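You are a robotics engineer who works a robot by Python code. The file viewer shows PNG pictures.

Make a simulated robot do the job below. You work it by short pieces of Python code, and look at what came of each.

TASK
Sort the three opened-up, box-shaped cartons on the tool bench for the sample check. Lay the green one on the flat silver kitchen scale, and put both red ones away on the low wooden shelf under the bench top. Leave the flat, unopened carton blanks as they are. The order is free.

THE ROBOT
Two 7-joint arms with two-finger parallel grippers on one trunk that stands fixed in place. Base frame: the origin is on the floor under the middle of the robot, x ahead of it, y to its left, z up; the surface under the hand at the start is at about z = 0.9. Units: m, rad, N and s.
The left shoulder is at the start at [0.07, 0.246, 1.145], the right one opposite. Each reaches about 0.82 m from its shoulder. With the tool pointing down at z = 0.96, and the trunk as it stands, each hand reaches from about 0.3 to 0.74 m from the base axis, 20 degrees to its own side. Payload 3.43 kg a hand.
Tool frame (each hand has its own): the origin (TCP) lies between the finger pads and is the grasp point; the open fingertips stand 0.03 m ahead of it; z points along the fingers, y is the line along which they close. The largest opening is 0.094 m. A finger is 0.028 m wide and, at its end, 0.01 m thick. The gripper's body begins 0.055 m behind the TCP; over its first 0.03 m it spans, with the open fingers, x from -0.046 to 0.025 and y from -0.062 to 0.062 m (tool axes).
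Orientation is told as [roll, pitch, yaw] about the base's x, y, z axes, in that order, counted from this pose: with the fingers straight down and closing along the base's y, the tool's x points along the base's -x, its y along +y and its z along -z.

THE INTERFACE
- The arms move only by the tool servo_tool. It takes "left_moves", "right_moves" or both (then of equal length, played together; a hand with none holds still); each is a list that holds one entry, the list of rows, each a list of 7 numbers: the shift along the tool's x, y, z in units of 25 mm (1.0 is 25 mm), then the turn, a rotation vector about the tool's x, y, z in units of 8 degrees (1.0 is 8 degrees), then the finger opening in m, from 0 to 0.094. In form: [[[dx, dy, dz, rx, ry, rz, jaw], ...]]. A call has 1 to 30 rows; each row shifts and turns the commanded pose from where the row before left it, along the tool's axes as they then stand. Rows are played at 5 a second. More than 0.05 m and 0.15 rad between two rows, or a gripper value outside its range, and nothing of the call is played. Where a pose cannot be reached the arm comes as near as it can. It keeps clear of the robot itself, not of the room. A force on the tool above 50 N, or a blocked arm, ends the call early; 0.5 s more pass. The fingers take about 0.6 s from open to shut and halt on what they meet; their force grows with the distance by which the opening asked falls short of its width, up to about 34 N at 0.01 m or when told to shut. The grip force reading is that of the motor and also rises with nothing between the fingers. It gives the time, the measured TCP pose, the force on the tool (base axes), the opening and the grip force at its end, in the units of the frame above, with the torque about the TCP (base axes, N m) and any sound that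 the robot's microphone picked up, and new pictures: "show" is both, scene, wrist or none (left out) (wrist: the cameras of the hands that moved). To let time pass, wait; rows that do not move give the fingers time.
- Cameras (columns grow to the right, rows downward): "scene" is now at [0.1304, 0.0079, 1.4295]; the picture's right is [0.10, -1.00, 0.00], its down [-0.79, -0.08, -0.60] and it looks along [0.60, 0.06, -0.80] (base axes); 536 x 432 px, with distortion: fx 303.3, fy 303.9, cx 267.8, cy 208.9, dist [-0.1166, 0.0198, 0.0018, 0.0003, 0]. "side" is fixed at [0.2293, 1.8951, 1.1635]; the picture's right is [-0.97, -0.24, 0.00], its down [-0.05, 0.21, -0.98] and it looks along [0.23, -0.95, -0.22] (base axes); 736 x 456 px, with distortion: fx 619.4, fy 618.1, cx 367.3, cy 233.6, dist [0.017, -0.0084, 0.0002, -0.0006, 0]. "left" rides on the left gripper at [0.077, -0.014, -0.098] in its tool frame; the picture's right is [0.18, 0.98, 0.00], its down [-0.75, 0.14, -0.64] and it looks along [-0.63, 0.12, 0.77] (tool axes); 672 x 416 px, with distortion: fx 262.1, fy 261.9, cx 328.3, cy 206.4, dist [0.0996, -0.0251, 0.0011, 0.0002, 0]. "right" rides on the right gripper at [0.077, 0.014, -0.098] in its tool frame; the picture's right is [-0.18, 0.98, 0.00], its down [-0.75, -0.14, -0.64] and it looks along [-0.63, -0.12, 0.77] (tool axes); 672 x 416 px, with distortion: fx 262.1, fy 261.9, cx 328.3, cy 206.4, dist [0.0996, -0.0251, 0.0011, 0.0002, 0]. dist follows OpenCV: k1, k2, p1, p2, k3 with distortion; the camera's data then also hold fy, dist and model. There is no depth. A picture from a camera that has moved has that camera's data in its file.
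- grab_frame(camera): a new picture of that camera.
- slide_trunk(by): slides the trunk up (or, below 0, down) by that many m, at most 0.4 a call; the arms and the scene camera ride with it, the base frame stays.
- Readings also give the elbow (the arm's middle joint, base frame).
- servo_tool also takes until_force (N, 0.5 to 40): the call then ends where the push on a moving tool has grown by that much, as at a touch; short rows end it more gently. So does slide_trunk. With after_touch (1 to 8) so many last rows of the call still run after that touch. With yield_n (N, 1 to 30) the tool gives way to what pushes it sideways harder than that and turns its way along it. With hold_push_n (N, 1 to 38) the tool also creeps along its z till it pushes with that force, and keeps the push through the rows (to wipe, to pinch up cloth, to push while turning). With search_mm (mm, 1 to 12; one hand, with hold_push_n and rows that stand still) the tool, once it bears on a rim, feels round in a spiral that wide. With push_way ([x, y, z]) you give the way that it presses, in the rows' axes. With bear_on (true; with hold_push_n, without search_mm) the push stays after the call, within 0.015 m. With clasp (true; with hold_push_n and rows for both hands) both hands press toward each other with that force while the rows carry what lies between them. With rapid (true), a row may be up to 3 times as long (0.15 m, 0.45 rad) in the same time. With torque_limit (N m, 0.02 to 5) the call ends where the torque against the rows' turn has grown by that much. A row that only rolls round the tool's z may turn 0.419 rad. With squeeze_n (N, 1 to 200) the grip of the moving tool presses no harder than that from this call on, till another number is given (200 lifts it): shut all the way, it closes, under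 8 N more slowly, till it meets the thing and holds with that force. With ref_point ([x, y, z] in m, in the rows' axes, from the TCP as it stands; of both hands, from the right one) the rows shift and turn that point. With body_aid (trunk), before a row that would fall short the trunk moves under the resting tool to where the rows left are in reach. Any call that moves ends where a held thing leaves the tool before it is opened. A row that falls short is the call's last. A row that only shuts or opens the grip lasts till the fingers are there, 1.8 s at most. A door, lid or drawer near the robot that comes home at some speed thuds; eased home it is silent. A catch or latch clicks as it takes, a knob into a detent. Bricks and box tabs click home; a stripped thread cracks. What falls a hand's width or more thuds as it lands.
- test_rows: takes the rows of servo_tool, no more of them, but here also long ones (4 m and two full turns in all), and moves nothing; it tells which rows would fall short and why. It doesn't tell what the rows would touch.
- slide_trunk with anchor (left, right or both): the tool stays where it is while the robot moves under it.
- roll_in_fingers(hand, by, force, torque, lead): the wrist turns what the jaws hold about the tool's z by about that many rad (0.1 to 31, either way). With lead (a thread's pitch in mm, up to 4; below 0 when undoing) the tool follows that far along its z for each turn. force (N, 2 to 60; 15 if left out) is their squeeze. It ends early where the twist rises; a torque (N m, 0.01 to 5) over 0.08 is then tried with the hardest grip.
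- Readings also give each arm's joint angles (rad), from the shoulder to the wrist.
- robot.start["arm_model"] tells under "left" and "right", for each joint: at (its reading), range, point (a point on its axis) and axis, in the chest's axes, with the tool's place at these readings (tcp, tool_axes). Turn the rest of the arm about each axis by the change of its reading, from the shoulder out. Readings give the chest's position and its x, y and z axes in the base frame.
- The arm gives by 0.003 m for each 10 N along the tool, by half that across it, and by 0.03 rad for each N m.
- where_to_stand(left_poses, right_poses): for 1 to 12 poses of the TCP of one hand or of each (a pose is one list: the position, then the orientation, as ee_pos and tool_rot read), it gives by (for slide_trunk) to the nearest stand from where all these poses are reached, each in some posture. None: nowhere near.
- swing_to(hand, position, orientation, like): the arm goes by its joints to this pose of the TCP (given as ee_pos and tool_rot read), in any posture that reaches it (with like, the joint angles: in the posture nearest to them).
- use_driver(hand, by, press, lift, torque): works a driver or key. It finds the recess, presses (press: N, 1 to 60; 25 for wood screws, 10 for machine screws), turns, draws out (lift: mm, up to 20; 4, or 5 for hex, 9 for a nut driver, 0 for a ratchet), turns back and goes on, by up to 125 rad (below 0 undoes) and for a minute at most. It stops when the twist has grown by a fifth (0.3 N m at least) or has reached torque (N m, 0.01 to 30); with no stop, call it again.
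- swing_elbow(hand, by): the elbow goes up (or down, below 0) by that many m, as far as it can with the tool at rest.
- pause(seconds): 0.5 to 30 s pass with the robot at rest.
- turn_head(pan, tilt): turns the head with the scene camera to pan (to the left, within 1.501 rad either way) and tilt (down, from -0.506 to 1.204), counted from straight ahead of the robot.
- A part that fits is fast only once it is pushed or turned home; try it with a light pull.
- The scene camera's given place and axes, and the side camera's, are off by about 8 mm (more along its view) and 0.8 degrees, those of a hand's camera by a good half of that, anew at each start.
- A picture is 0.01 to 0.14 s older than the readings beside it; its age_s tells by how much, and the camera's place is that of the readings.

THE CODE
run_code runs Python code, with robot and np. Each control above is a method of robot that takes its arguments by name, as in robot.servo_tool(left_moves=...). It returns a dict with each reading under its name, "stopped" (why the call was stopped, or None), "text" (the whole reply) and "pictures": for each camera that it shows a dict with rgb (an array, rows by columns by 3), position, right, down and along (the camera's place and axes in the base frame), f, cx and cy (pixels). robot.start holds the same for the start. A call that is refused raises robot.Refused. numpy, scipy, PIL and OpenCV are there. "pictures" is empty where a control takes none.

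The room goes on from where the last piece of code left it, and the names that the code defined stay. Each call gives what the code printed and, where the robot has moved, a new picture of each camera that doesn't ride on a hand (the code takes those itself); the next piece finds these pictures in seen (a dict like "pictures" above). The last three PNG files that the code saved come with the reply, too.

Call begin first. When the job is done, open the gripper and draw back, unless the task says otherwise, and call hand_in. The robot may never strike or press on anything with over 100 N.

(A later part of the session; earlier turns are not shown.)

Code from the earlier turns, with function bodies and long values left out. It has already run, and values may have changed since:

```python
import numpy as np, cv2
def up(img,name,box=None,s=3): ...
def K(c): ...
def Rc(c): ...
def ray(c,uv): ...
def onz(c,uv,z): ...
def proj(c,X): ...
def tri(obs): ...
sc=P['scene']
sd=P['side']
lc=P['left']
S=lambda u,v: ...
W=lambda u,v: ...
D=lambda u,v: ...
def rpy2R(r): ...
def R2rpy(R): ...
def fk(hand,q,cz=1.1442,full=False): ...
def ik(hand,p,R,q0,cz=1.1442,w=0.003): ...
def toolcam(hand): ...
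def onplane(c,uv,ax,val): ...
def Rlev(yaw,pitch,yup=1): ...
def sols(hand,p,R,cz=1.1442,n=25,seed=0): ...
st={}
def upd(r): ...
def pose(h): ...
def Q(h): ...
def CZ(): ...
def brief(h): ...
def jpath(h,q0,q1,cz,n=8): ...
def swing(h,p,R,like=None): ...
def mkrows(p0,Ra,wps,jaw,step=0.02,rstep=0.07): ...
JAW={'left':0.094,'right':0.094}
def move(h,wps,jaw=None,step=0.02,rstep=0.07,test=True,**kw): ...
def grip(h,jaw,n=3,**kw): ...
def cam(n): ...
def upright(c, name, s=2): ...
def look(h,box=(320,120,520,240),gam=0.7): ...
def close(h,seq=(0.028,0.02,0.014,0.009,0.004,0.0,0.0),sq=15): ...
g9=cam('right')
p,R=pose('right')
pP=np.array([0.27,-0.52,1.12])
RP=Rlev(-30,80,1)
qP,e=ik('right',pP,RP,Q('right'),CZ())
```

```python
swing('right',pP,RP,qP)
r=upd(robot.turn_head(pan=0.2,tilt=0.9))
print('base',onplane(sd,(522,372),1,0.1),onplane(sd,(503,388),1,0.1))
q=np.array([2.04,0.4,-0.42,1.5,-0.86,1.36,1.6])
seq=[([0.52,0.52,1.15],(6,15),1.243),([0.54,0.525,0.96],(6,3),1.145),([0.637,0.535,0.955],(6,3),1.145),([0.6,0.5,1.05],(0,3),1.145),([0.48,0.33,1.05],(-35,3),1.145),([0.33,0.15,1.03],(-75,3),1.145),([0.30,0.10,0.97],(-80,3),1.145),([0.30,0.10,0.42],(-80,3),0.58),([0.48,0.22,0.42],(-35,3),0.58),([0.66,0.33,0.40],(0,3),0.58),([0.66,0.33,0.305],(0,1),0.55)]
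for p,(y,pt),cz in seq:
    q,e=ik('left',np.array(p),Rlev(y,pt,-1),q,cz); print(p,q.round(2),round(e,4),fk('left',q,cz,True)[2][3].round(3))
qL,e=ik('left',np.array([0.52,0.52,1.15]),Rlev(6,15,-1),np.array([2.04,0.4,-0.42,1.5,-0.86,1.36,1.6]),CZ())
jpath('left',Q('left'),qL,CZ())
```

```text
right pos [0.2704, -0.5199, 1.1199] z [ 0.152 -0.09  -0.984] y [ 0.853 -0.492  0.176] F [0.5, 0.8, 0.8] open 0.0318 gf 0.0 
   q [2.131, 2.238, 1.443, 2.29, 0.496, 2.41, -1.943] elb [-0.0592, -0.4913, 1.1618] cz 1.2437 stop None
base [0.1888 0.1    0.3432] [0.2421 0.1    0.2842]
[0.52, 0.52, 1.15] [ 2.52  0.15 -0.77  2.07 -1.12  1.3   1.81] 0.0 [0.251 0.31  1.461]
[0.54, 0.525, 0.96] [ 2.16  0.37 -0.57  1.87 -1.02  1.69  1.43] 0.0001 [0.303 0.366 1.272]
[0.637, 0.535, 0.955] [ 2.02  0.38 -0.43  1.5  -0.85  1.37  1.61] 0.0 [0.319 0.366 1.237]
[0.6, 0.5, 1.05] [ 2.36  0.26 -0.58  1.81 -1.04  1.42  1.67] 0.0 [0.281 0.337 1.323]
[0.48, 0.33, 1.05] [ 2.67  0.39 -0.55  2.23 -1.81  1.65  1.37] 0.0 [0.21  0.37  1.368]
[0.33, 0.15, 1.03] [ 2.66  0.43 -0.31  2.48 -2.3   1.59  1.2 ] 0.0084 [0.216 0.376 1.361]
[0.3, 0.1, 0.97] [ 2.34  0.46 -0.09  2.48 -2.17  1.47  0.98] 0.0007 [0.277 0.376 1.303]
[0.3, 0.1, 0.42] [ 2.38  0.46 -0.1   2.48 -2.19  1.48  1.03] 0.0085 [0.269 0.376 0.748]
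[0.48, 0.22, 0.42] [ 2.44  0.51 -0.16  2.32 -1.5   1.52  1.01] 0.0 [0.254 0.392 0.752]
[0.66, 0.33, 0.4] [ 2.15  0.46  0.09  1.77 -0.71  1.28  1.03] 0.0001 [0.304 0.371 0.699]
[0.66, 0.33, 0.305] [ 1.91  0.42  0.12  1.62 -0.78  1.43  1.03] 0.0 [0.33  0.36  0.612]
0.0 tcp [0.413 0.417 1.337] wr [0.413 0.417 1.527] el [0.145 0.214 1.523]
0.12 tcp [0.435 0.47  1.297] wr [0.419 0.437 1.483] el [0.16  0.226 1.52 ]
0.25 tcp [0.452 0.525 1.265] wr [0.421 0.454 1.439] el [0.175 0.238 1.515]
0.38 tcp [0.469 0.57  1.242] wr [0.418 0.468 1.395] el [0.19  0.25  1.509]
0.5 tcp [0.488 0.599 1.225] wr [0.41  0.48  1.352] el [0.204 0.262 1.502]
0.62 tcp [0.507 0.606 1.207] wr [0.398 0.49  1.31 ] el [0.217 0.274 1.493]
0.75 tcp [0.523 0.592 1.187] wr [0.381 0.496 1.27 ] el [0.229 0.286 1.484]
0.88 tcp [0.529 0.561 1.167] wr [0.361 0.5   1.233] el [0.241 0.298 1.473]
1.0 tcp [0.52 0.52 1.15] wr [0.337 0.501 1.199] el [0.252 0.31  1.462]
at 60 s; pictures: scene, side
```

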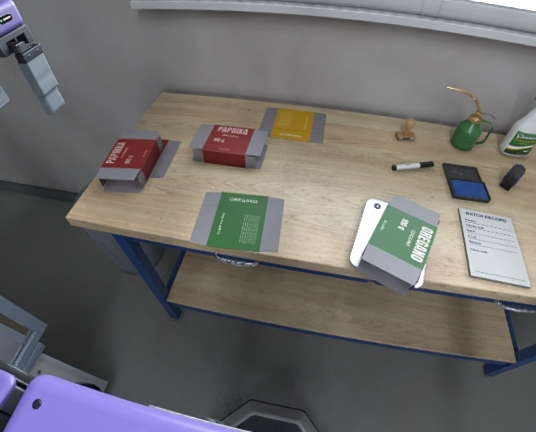

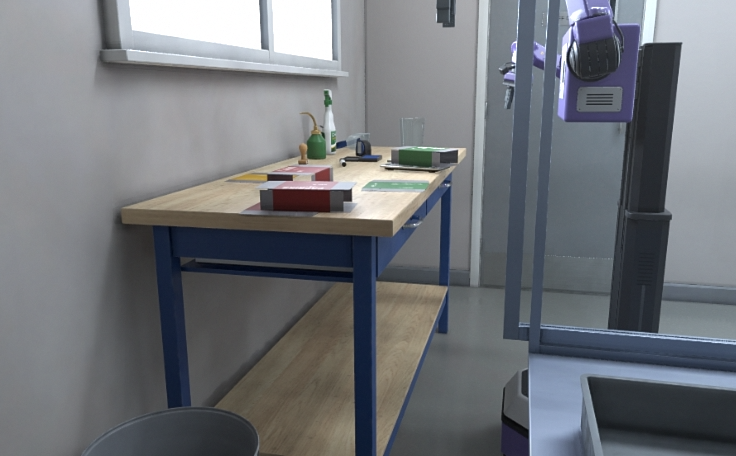

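```python
swing('left',[0.52,0.52,1.15],Rlev(6,15,-1),qL)
l1=cam('left')
upd(robot.slide_trunk(by=-0.10)); brief('left')
move('left',[([0.53,0.525,1.0],Rlev(6,4,-1))],jaw=0.036)
l2,s=look('left',(220,120,480,260))
up(l1['rgb'],'c.png',None,1.8)
```

```text
left pos [0.5191, 0.5196, 1.1502] z [ 0.961  0.1   -0.258] y [-0.257 -0.025 -0.966] F [0.1, 0.6, 0.7] open 0.0939 gf 0.0 
   q [2.536, 0.173, -0.752, 2.068, -1.117, 1.288, 1.787] elb [0.2467, 0.3171, 1.4673] cz 1.2435 stop None
left pos [0.5201, 0.5198, 1.0501] z [ 0.962  0.1   -0.255] y [-0.254 -0.023 -0.967] F [-0.4, 0.9, -1.4] open 0.0939 gf 0.1 
   q [2.538, 0.173, -0.754, 2.068, -1.119, 1.288, 1.791] elb [0.2491, 0.3157, 1.3641] cz 1.1445 stop None
["left joints allow a turn about the tool's z of: [6.283, -1.92]"]
left pos [0.5287, 0.527, 0.9994] z [ 0.991  0.108 -0.074] y [-0.073 -0.012 -0.997] F [-0.1, 0.0, 0.2] open 0.0364 gf 0.0 
   q [2.349, 0.375, -0.623, 1.963, -1.073, 1.588, 1.468] elb [0.2751, 0.3675, 1.3135] cz 1.1447 stop None
at 68 s; pictures: scene, side, a.png, b.png, c.png
```

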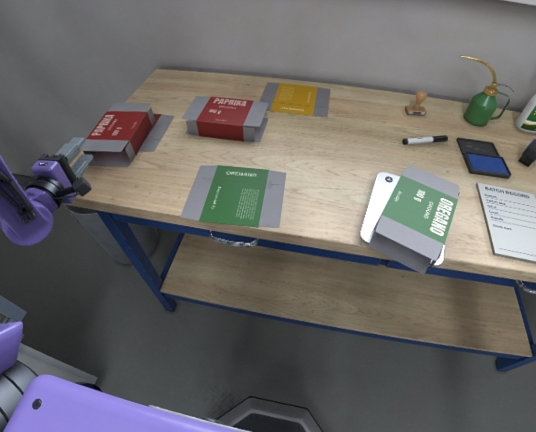

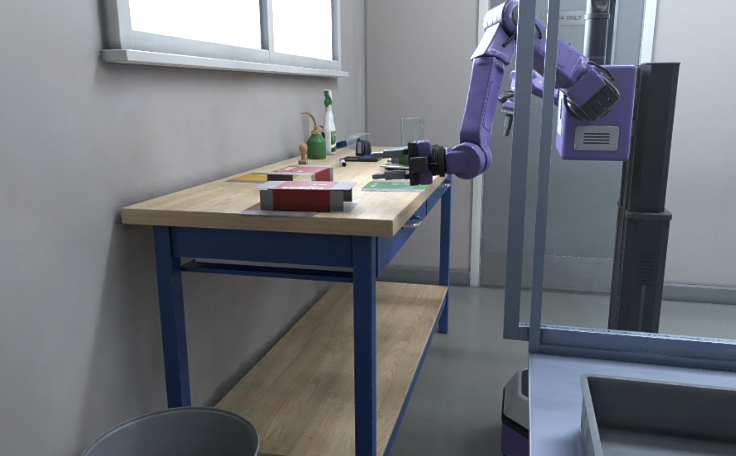

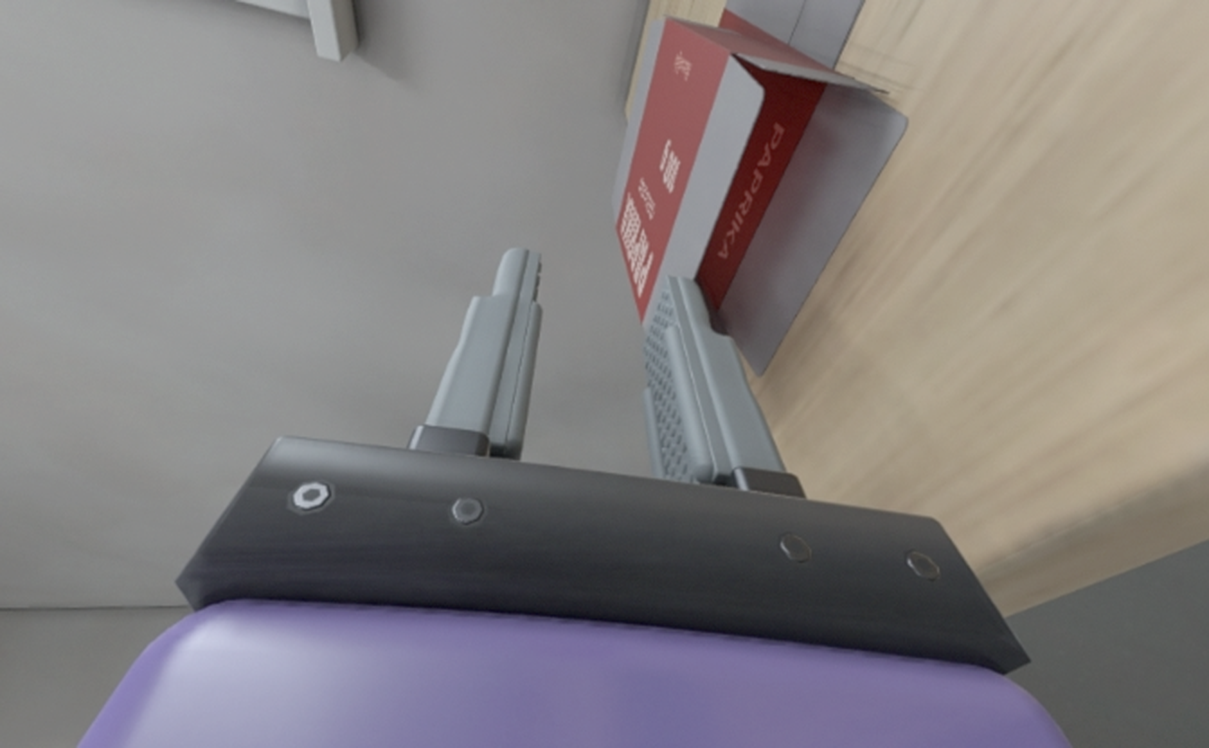

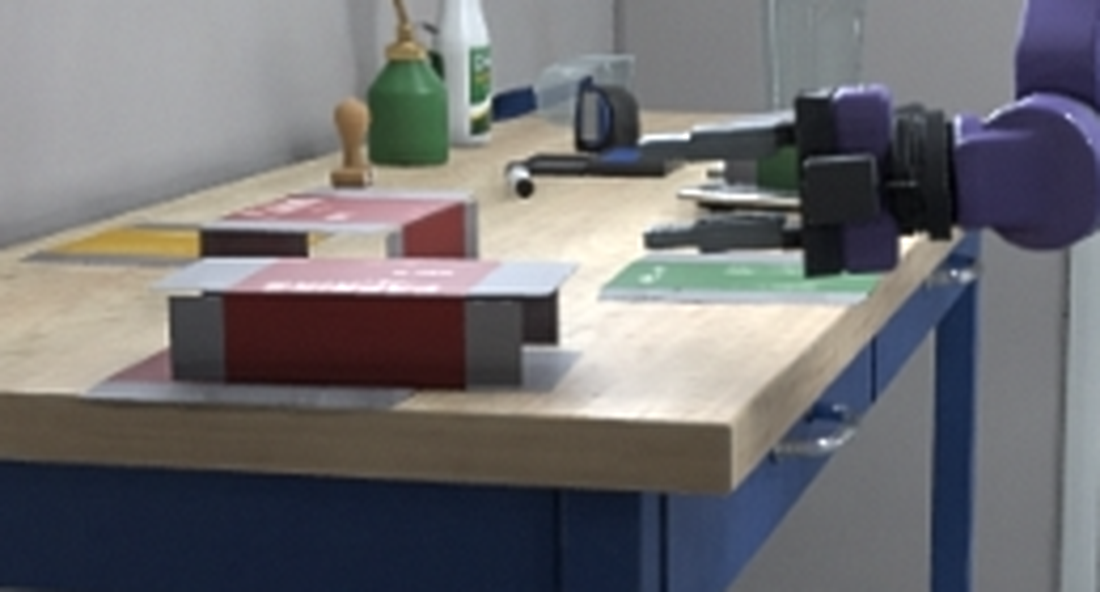

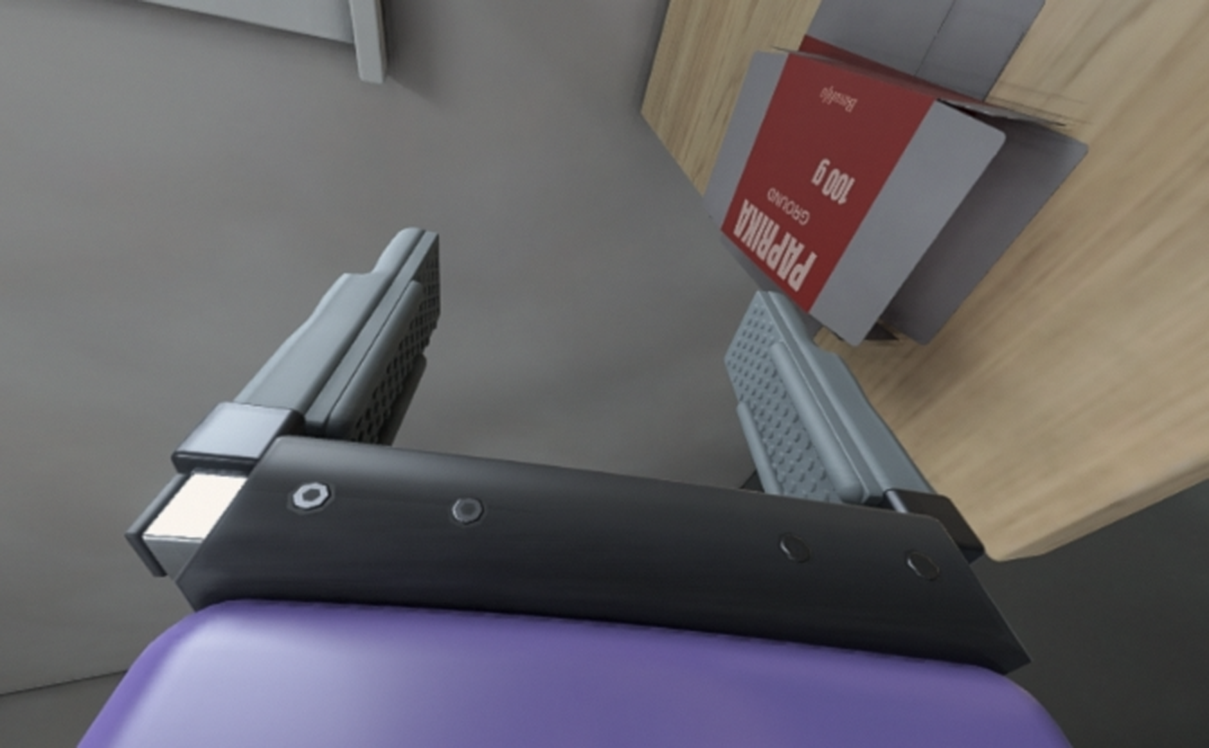

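```python
V=lambda u,v:(u/1.8-.5,v/1.8-.5)
print('hinge R',tri([(l1,V(934,99)),(l2,V(730,54))]))
print('hinge L',tri([(l1,V(809,312)),(l2,V(641,321))]))
print('far R',tri([(l1,V(789,53)),(l2,V(667,18))]))
print('far L',tri([(l1,V(721,231)),(l2,V(616,226))]))
print('flap R',tri([(l1,V(1005,136)),(l2,V(764,90))]))
print('bflap R',tri([(l1,V(1087,148)),(l2,V(907,120))]))
print('bflap L',tri([(l1,V(923,345)),(l2,V(760,375))]))
for uv in [(934,99),(809,312),(789,53),(721,231)]: print(onz(l1,V(*uv),0.9525))
```

```text
hinge R (array([0.6532, 0.4783, 0.9492]), [array([-0.2,  0.3]), array([ 0.1, -0.4])])
hinge L (array([0.6372, 0.5985, 0.952 ]), [array([ 0. , -0.3]), array([-0. ,  0.3])])
far R (array([0.7823, 0.4926, 0.949 ]), [array([-0.1,  0.3]), array([ 0.1, -0.3])])
far L (array([0.7644, 0.6145, 0.9516]), [array([ 0.1, -0.5]), array([-0.1,  0.5])])
flap R (array([0.6091, 0.4778, 0.9494]), [array([ 0.3, -0.5]), array([-0.3,  0.8])])
bflap R (array([0.6086, 0.4784, 0.8985]), [array([ 0.2, -0.3]), array([-0.2,  0.4])])
bflap L (array([0.5976, 0.5919, 0.8976]), [array([ 0. , -0.4]), array([-0. ,  0.4])])
[0.6503 0.4775 0.9525]
[0.6366 0.5984 0.9525]
[0.7772 0.4915 0.9525]
[0.7628 0.6144 0.9525]
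at 68 s; pictures: none, as the robot has not moved
```

```python
u=np.array([np.cos(np.radians(6.8)),np.sin(np.radians(6.8)),0]); G=np.array([0.642,0.538,0.956])
move('left',[(G-0.095*u+[0,0,0.008],Rlev(6.8,2,-1))],step=0.012)
move('left',[(G-0.085*u,Rlev(6.8,2,-1))],step=0.005,until_force=6)
l3=cam('left'); up(l3['rgb'],'c.png',None,1.8)
if not st['stopped']: move('left',[(G,Rlev(6.8,2,-1))],until_force=6,step=0.01)
l4,s=look('left',(220,120,480,260))
```

```text
["left joints allow a turn about the tool's z of: [6.283, -1.92]"]
left pos [0.5484, 0.525, 0.9655] z [ 0.993  0.115 -0.034] y [-0.034 -0.004 -0.999] F [0.0, 0.0, -0.6] open 0.0364 gf 0.2 
   q [2.211, 0.438, -0.518, 1.85, -1.028, 1.632, 1.389] elb [0.2881, 0.3805, 1.2751] cz 1.1454 stop None
["left joints allow a turn about the tool's z of: [6.283, -1.92]"]
left pos [0.5569, 0.5272, 0.956] z [ 0.993  0.115 -0.034] y [-0.034 -0.002 -0.999] F [-0.2, -0.4, -0.4] open 0.0364 gf 0.0 
   q [2.169, 0.452, -0.492, 1.799, -1.014, 1.614, 1.396] elb [0.2958, 0.3847, 1.2679] cz 1.1454 stop None
["left joints allow a turn about the tool's z of: [6.283, -1.745]"]
left pos [0.6429, 0.5376, 0.9554] z [ 0.992  0.123 -0.036] y [-0.036 -0.004 -0.999] F [0.6, -0.2, 0.6] open 0.0364 gf 0.0 
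   q [2.032, 0.457, -0.356, 1.466, -0.86, 1.323, 1.552] elb [0.3138, 0.3844, 1.2344] cz 1.1454 stop None
at 74 s; pictures: scene, side, c.png, a.png, b.png
```

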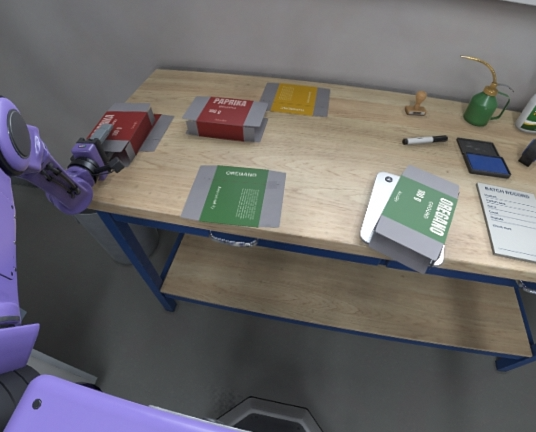

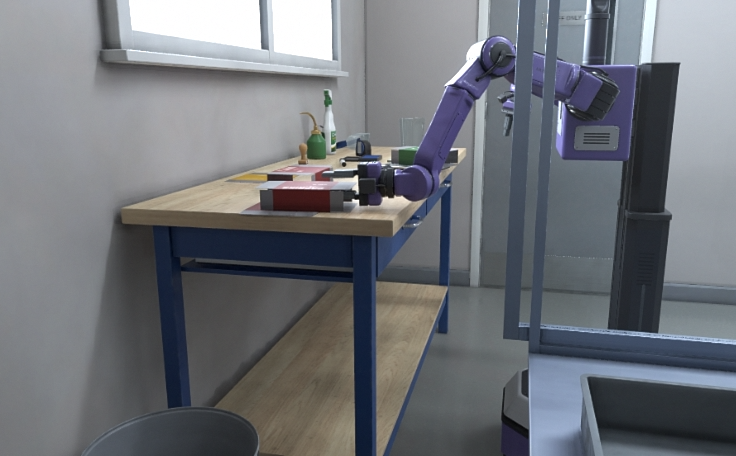

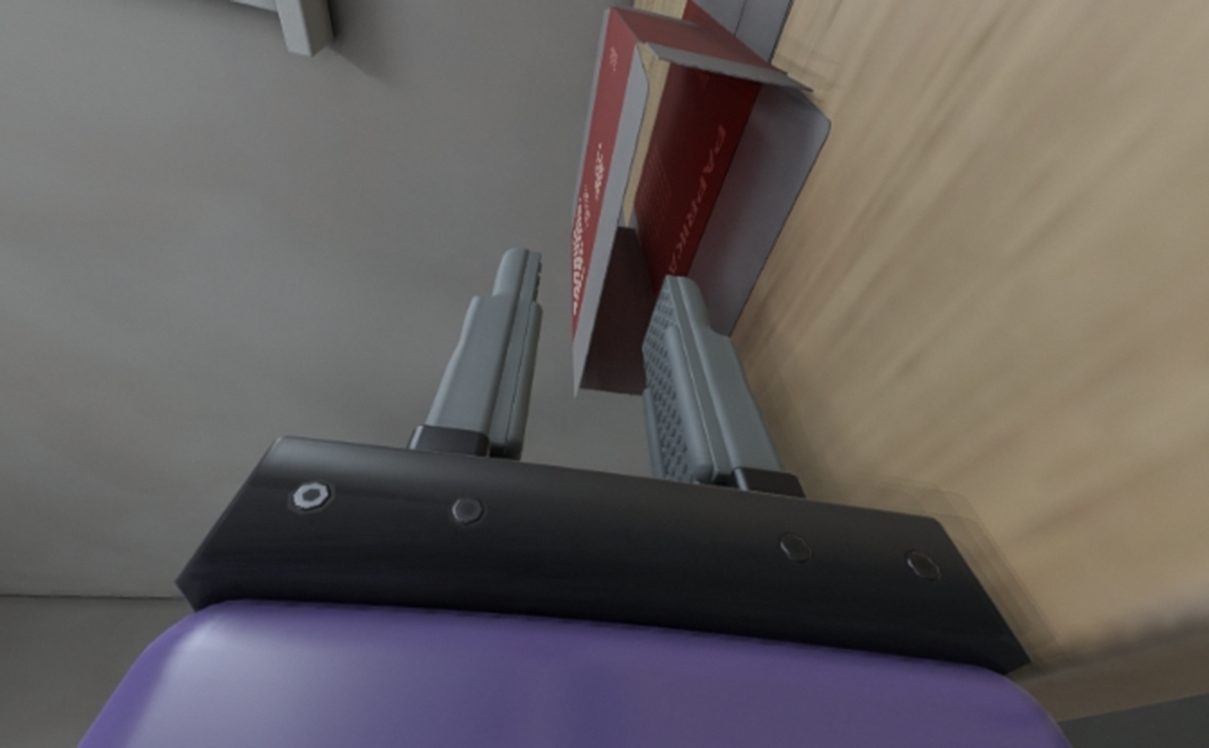

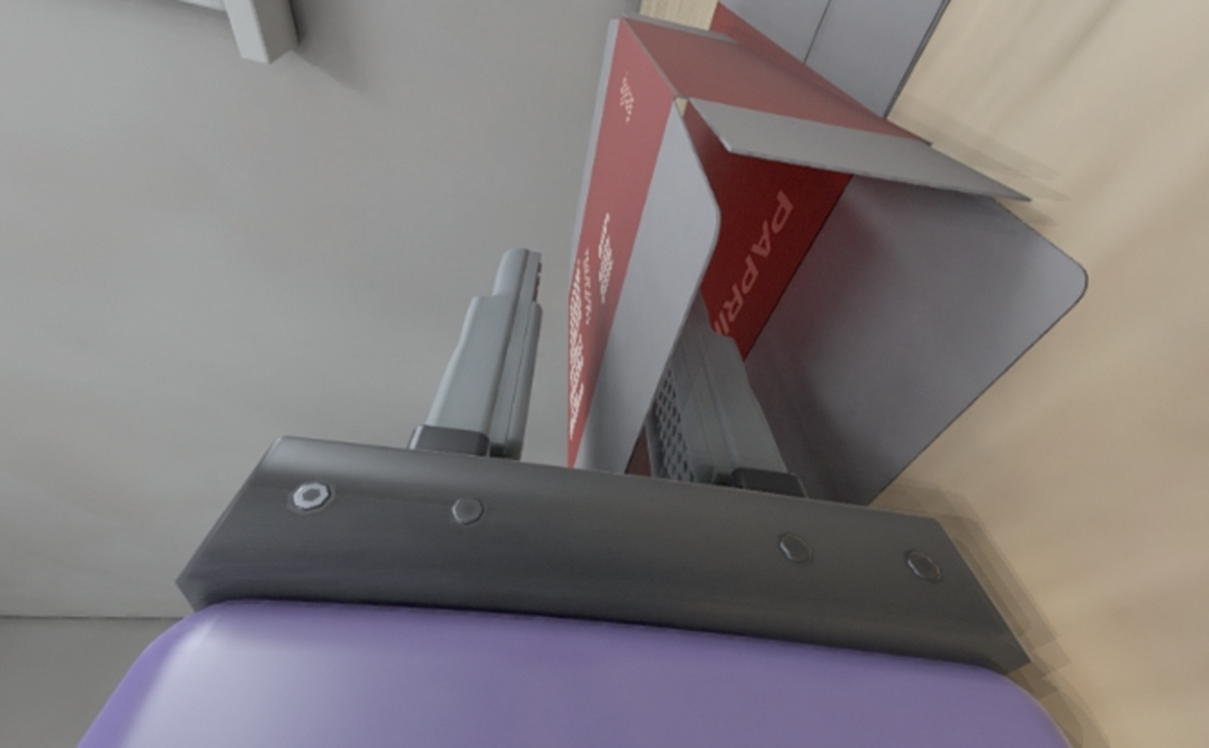

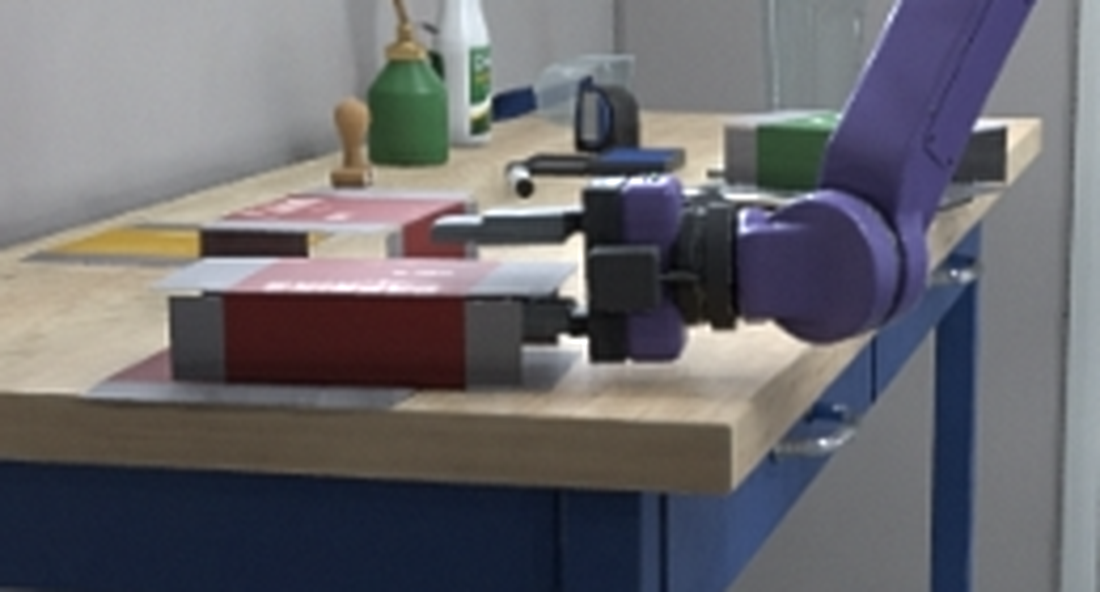

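```python
close('left')
l5=cam('left'); up(l5['rgb'],'c.png',None,1.8)
p,R=pose('left')
move('left',[(p+[0,0,0.02],None)],step=0.003)
l6,s=look('left',(220,120,480,260))
```

```text
left pos [0.6421, 0.5394, 0.955] z [ 0.992  0.123 -0.024] y [-0.024  0.    -1.   ] F [-0.1, 0.7, 1.8] open 0.0044 gf 15.1 
   q [2.026, 0.461, -0.354, 1.463, -0.86, 1.339, 1.543] elb [0.3081, 0.3831, 1.2314] cz 1.1457 stop None
["left joints allow a turn about the tool's z of: [6.283, -1.92]"]
left pos [0.6435, 0.5393, 0.974] z [ 0.992  0.121 -0.039] y [-0.039 -0.002 -0.999] F [-0.1, 0.4, 0.4] open 0.0043 gf 15.0 
   q [2.096, 0.433, -0.396, 1.506, -0.86, 1.304, 1.58] elb [0.3063, 0.3787, 1.2492] cz 1.1441 stop None
at 78 s; pictures: scene, side, c.png, a.png, b.png
```

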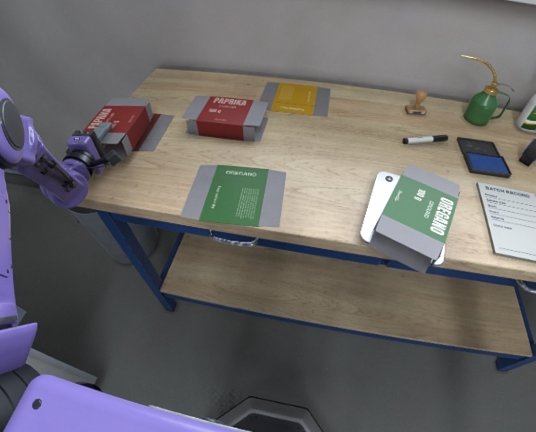

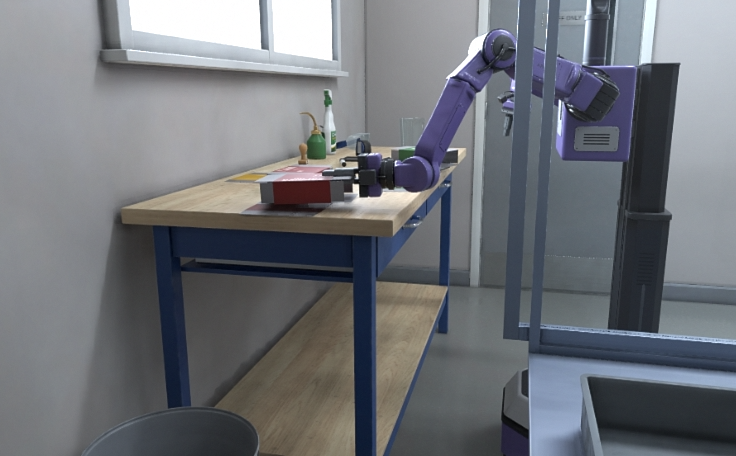

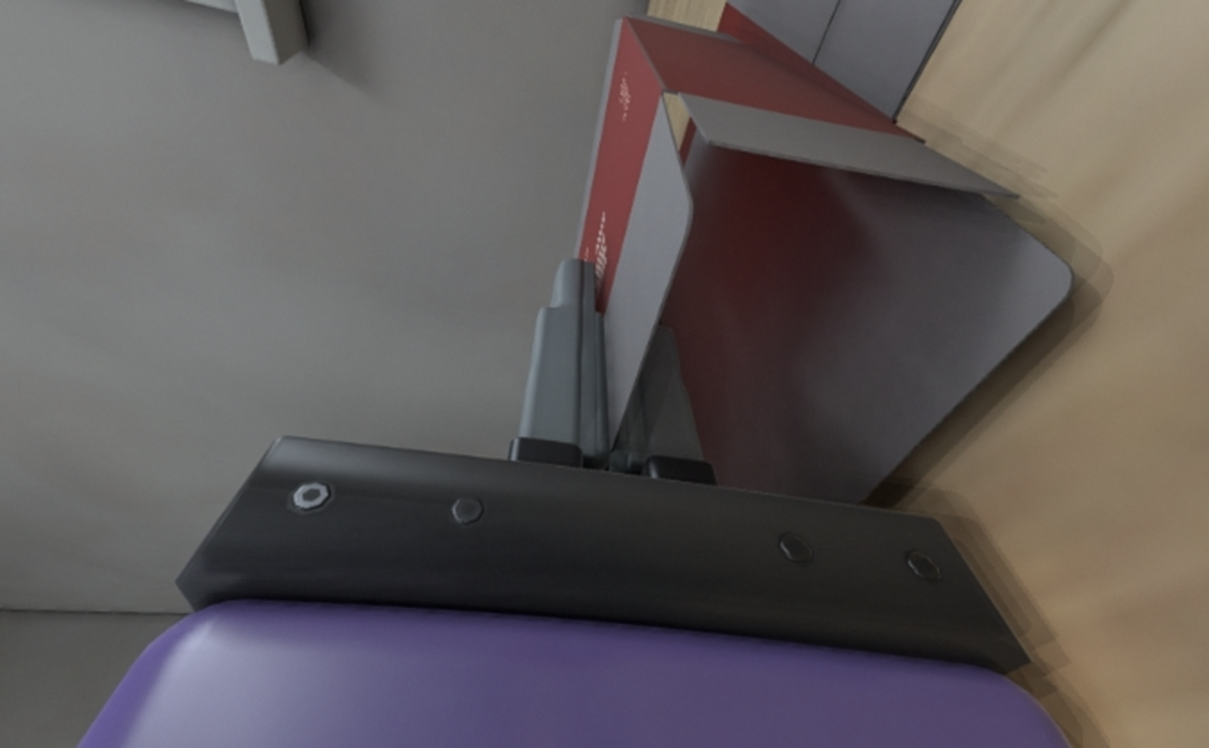

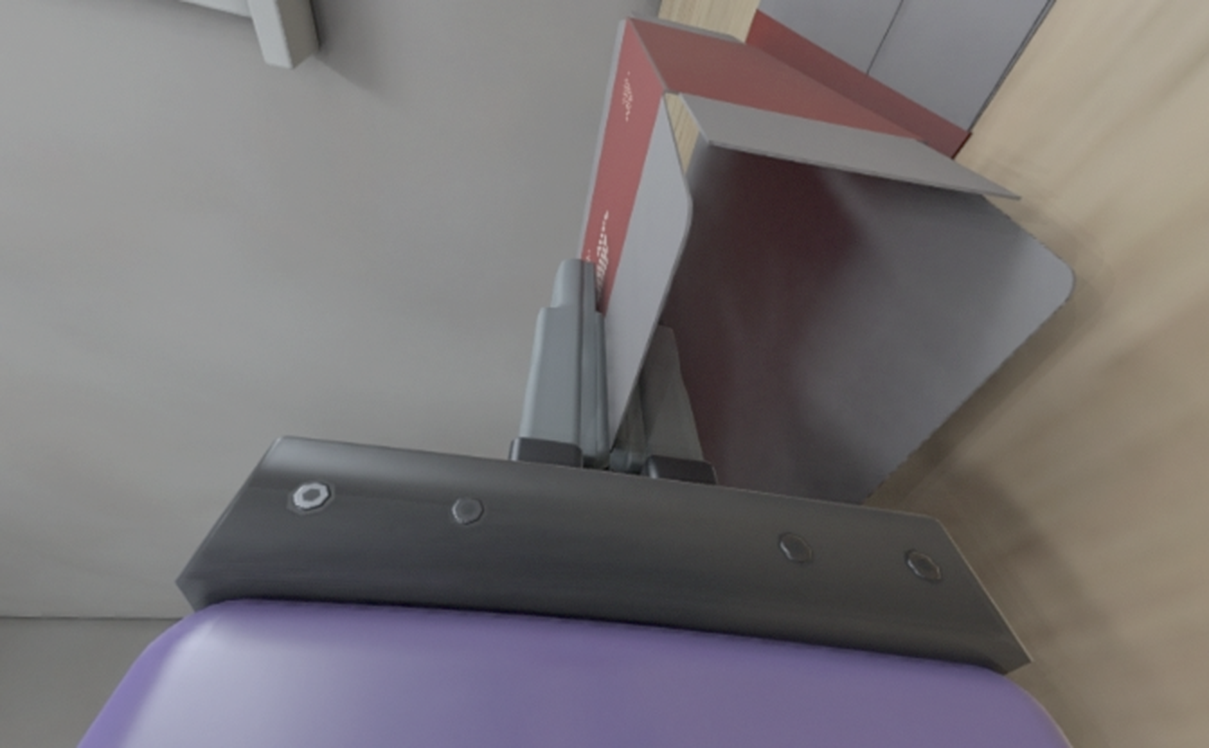

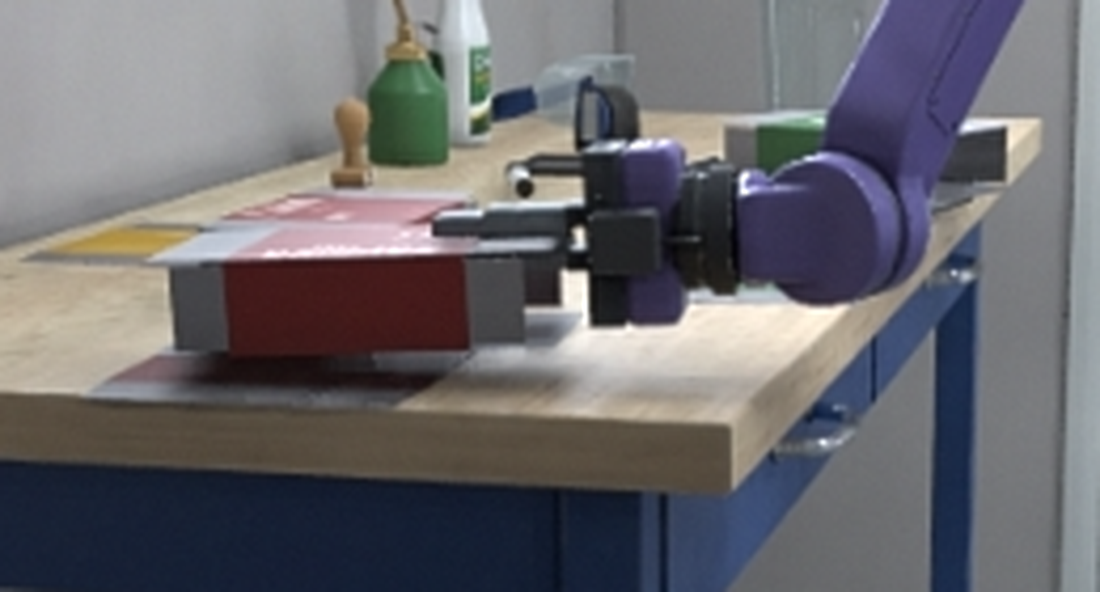

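```python
move('left',[([0.635,0.535,1.03],Rlev(5,2,-1)),([0.48,0.37,1.03],Rlev(-35,2,-1))],step=0.018,rstep=0.06)
move('left',[([0.31,0.22,1.01],Rlev(-80,2,-1)),([0.305,0.22,0.96],None)],step=0.018,rstep=0.06)
r=upd(robot.turn_head(pan=0.2,tilt=1.0))
l7=cam('left'); up(l7['rgb'],'a.png',None,1.5)
```

```text
["left joints allow a turn about the tool's z of: [4.538, -1.745]"]
left pos [0.4792, 0.368, 1.0326] z [ 0.818 -0.575 -0.03 ] y [-0.024  0.017 -1.   ] F [-0.8, 0.7, 0.3] open 0.0043 gf 14.5 
   q [2.58, 0.452, -0.607, 2.117, -1.923, 1.778, 1.332] elb [0.2255, 0.3883, 1.3443] cz 1.1441 stop None
["left joints allow a turn about the tool's z of: [4.363, -2.618]"]
left pos [0.3042, 0.22, 0.9591] z [ 0.18  -0.983 -0.034] y [-0.004  0.034 -0.999] F [0.2, -0.3, 0.5] open 0.0043 gf 14.3 
   q [2.426, 0.618, -0.464, 2.297, -2.656, 1.709, 1.051] elb [0.241, 0.4257, 1.3017] cz 1.1441 stop None
at 87 s; pictures: scene, side, a.png
```

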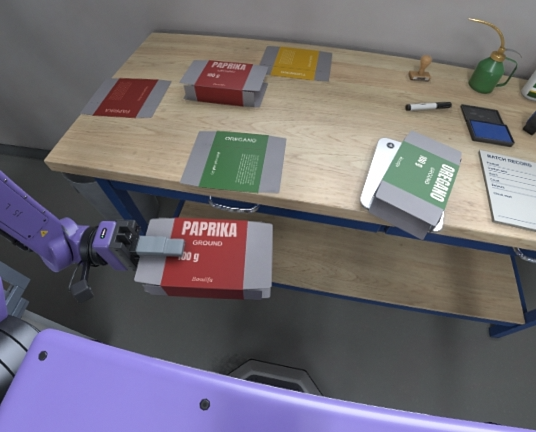

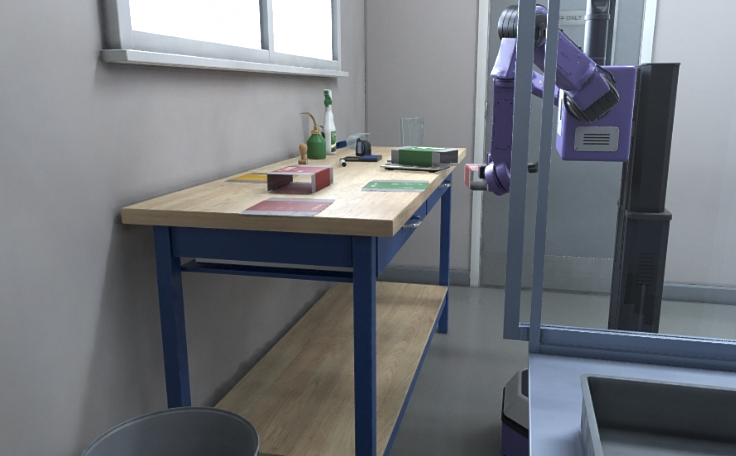

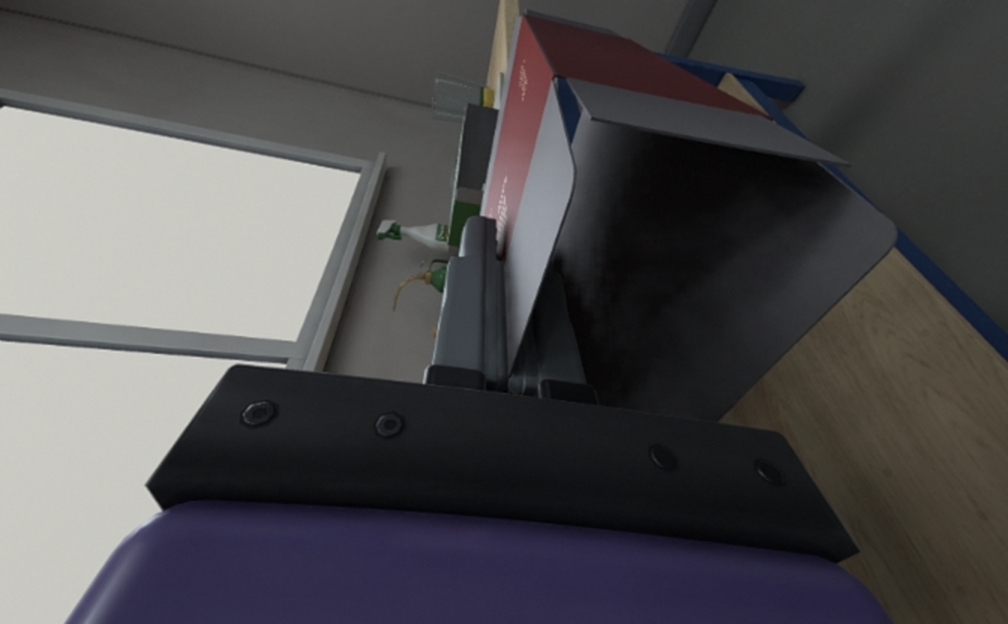

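```python
upd(robot.slide_trunk(by=-0.25)); brief('left')
sA=cam('scene'); 
if not st['stopped']:
    upd(robot.slide_trunk(by=-0.25)); brief('left'); brief('right')
r=upd(robot.turn_head(pan=0.2,tilt=0.75)); sB=r['pictures']['scene']
up(sA['rgb'],'a.png',None,2); up(sB['rgb'],'b.png',None,2)
```

```text
left pos [0.3042, 0.2208, 0.7092] z [ 0.18  -0.983 -0.034] y [-0.004  0.034 -0.999] F [0.4, -0.6, -1.1] open 0.0043 gf 14.2 
   q [2.421, 0.632, -0.457, 2.292, -2.656, 1.695, 1.059] elb [0.2387, 0.4301, 1.0505] cz 0.897 stop None
left pos [0.3038, 0.2204, 0.4596] z [ 0.18  -0.983 -0.034] y [-0.004  0.034 -0.999] F [0.1, -0.3, -0.1] open 0.0043 gf 14.0 
   q [2.426, 0.628, -0.461, 2.295, -2.656, 1.696, 1.058] elb [0.2386, 0.4276, 0.8007] cz 0.6455 stop None
right pos [0.271, -0.5198, 0.5201] z [ 0.149 -0.091 -0.985] y [ 0.852 -0.493  0.174] F [0.8, -0.1, -0.5] open 0.0318 gf 0.1 
   q [2.121, 2.236, 1.447, 2.29, 0.506, 2.402, -1.932] elb [-0.0636, -0.4919, 0.5611] cz 0.6455 stop None
at 95 s; pictures: scene, side, a.png, b.png
```

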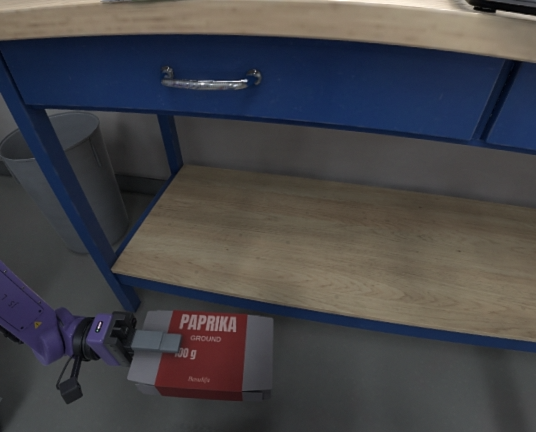

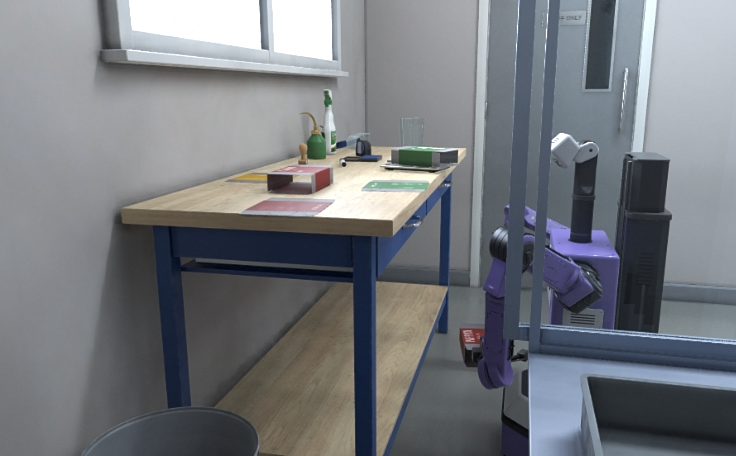

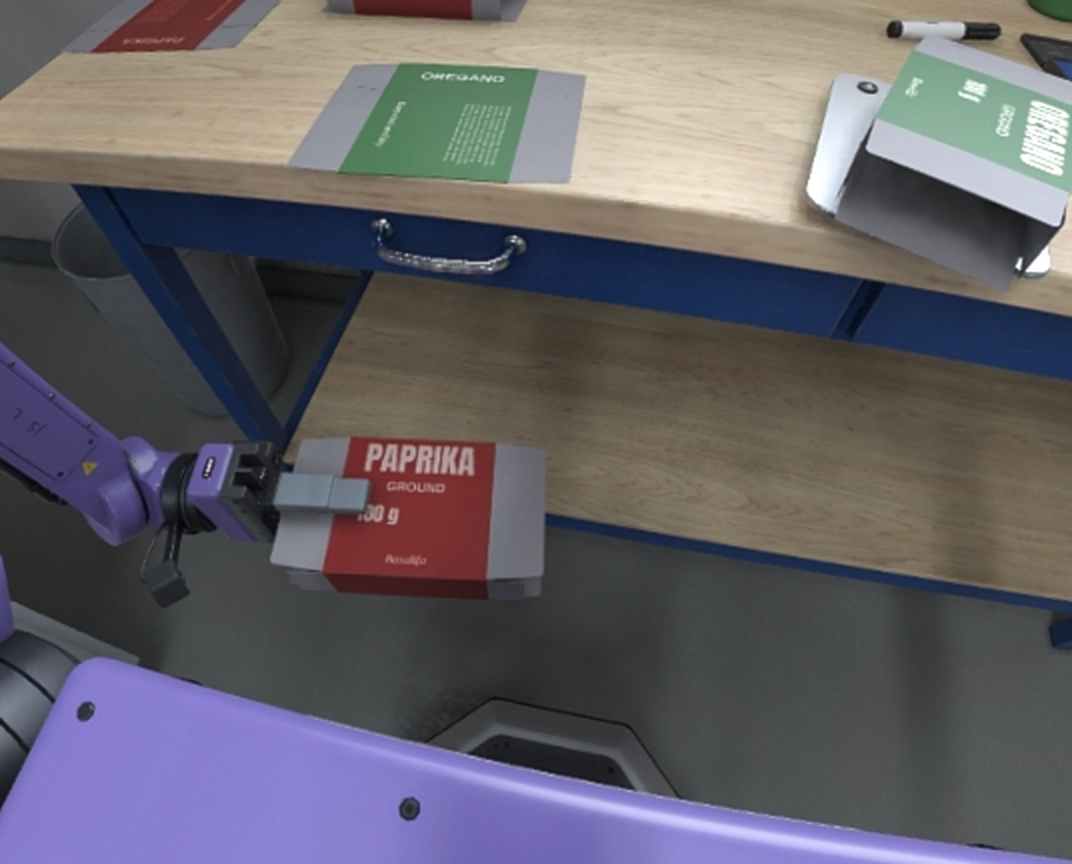

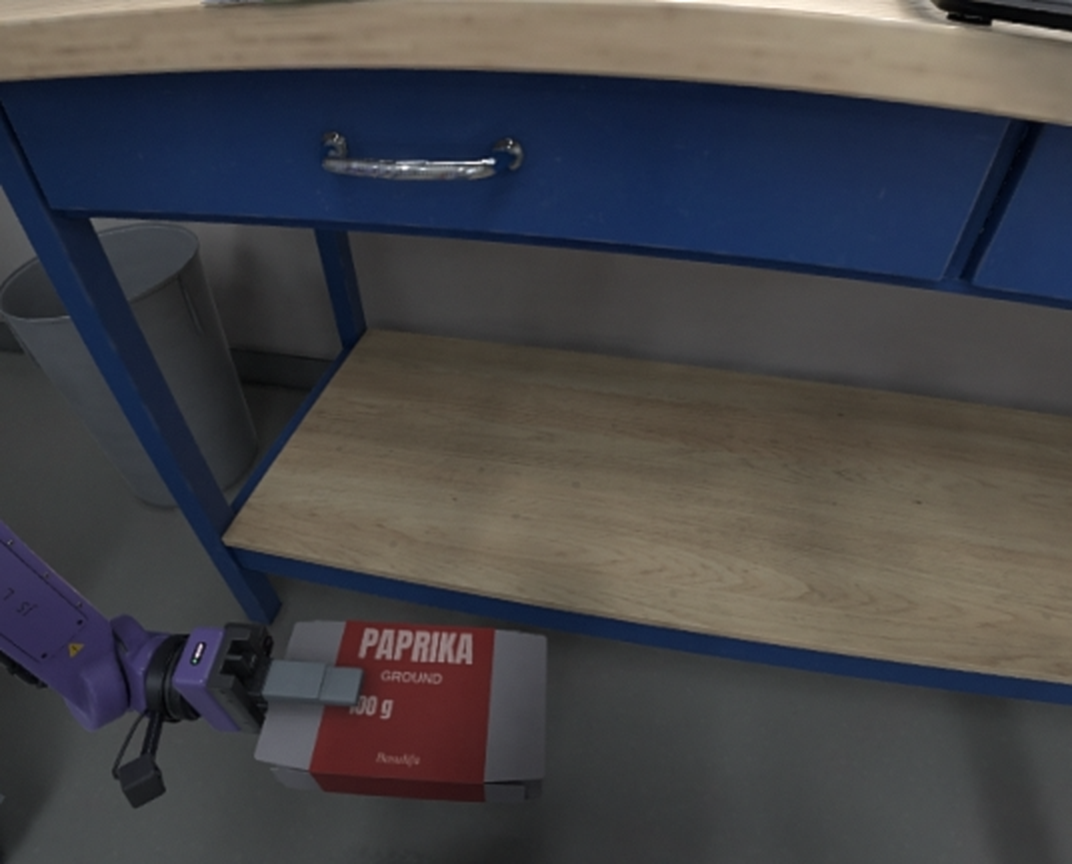

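```python
print(tri([(sB,W(223,543)),(sc,(145,294)),(lc,W(716,129))]))
print(tri([(sB,W(223,543)),(sc,(145,294))]))
print(tri([(sB,W(368,328)),(sd,(214,409))]))
print(tri([(sc,(511,324)),(sd,(447.5,286.5))]))
move('left',[([0.46,0.27,0.45],Rlev(-40,2,-1)),([0.64,0.33,0.42],Rlev(0,1,-1))],step=0.018,rstep=0.06)
if not st['stopped']:
    upd(robot.slide_trunk(by=-0.07)); brief('left')
l8,s=look('left',(250,230,530,456))
```

```text
(array([0.5371, 0.5548, 0.2464]), [array([ 1.4, -1.4]), array([ 0.7, -0.5]), array([ 1.7, -2.1])])
(array([0.5363, 0.5607, 0.2398]), [array([ 0.2, -0.2]), array([-0.2,  0.1])])
(array([0.9898, 0.5065, 0.3227]), [array([ 0.6, -2.8]), array([2.3, 3.3])])
(array([ 0.5286, -0.9372,  0.2669]), [array([-0. , -0.5]), array([0.4, 0.2])])
["left joints allow a turn about the tool's z of: [2.967, -2.443]"]
left pos [0.6391, 0.3295, 0.4177] z [ 1.    -0.002 -0.024] y [-0.024 -0.001 -1.   ] F [1.0, 0.1, -0.1] open 0.0043 gf 14.4 
   q [2.0, 0.52, 0.143, 1.749, -0.831, 1.433, 0.934] elb [0.3121, 0.3844, 0.7264] cz 0.6457 stop None
left pos [0.6385, 0.3292, 0.3492] z [ 1.    -0.002 -0.024] y [-0.024 -0.001 -1.   ] F [-0.3, 0.0, 0.2] open 0.0043 gf 14.8 
   q [2.005, 0.52, 0.141, 1.752, -0.829, 1.433, 0.934] elb [0.3093, 0.3849, 0.6538] cz 0.5746 stop None
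at 102 s; pictures: scene, side, a.png, b.png
```

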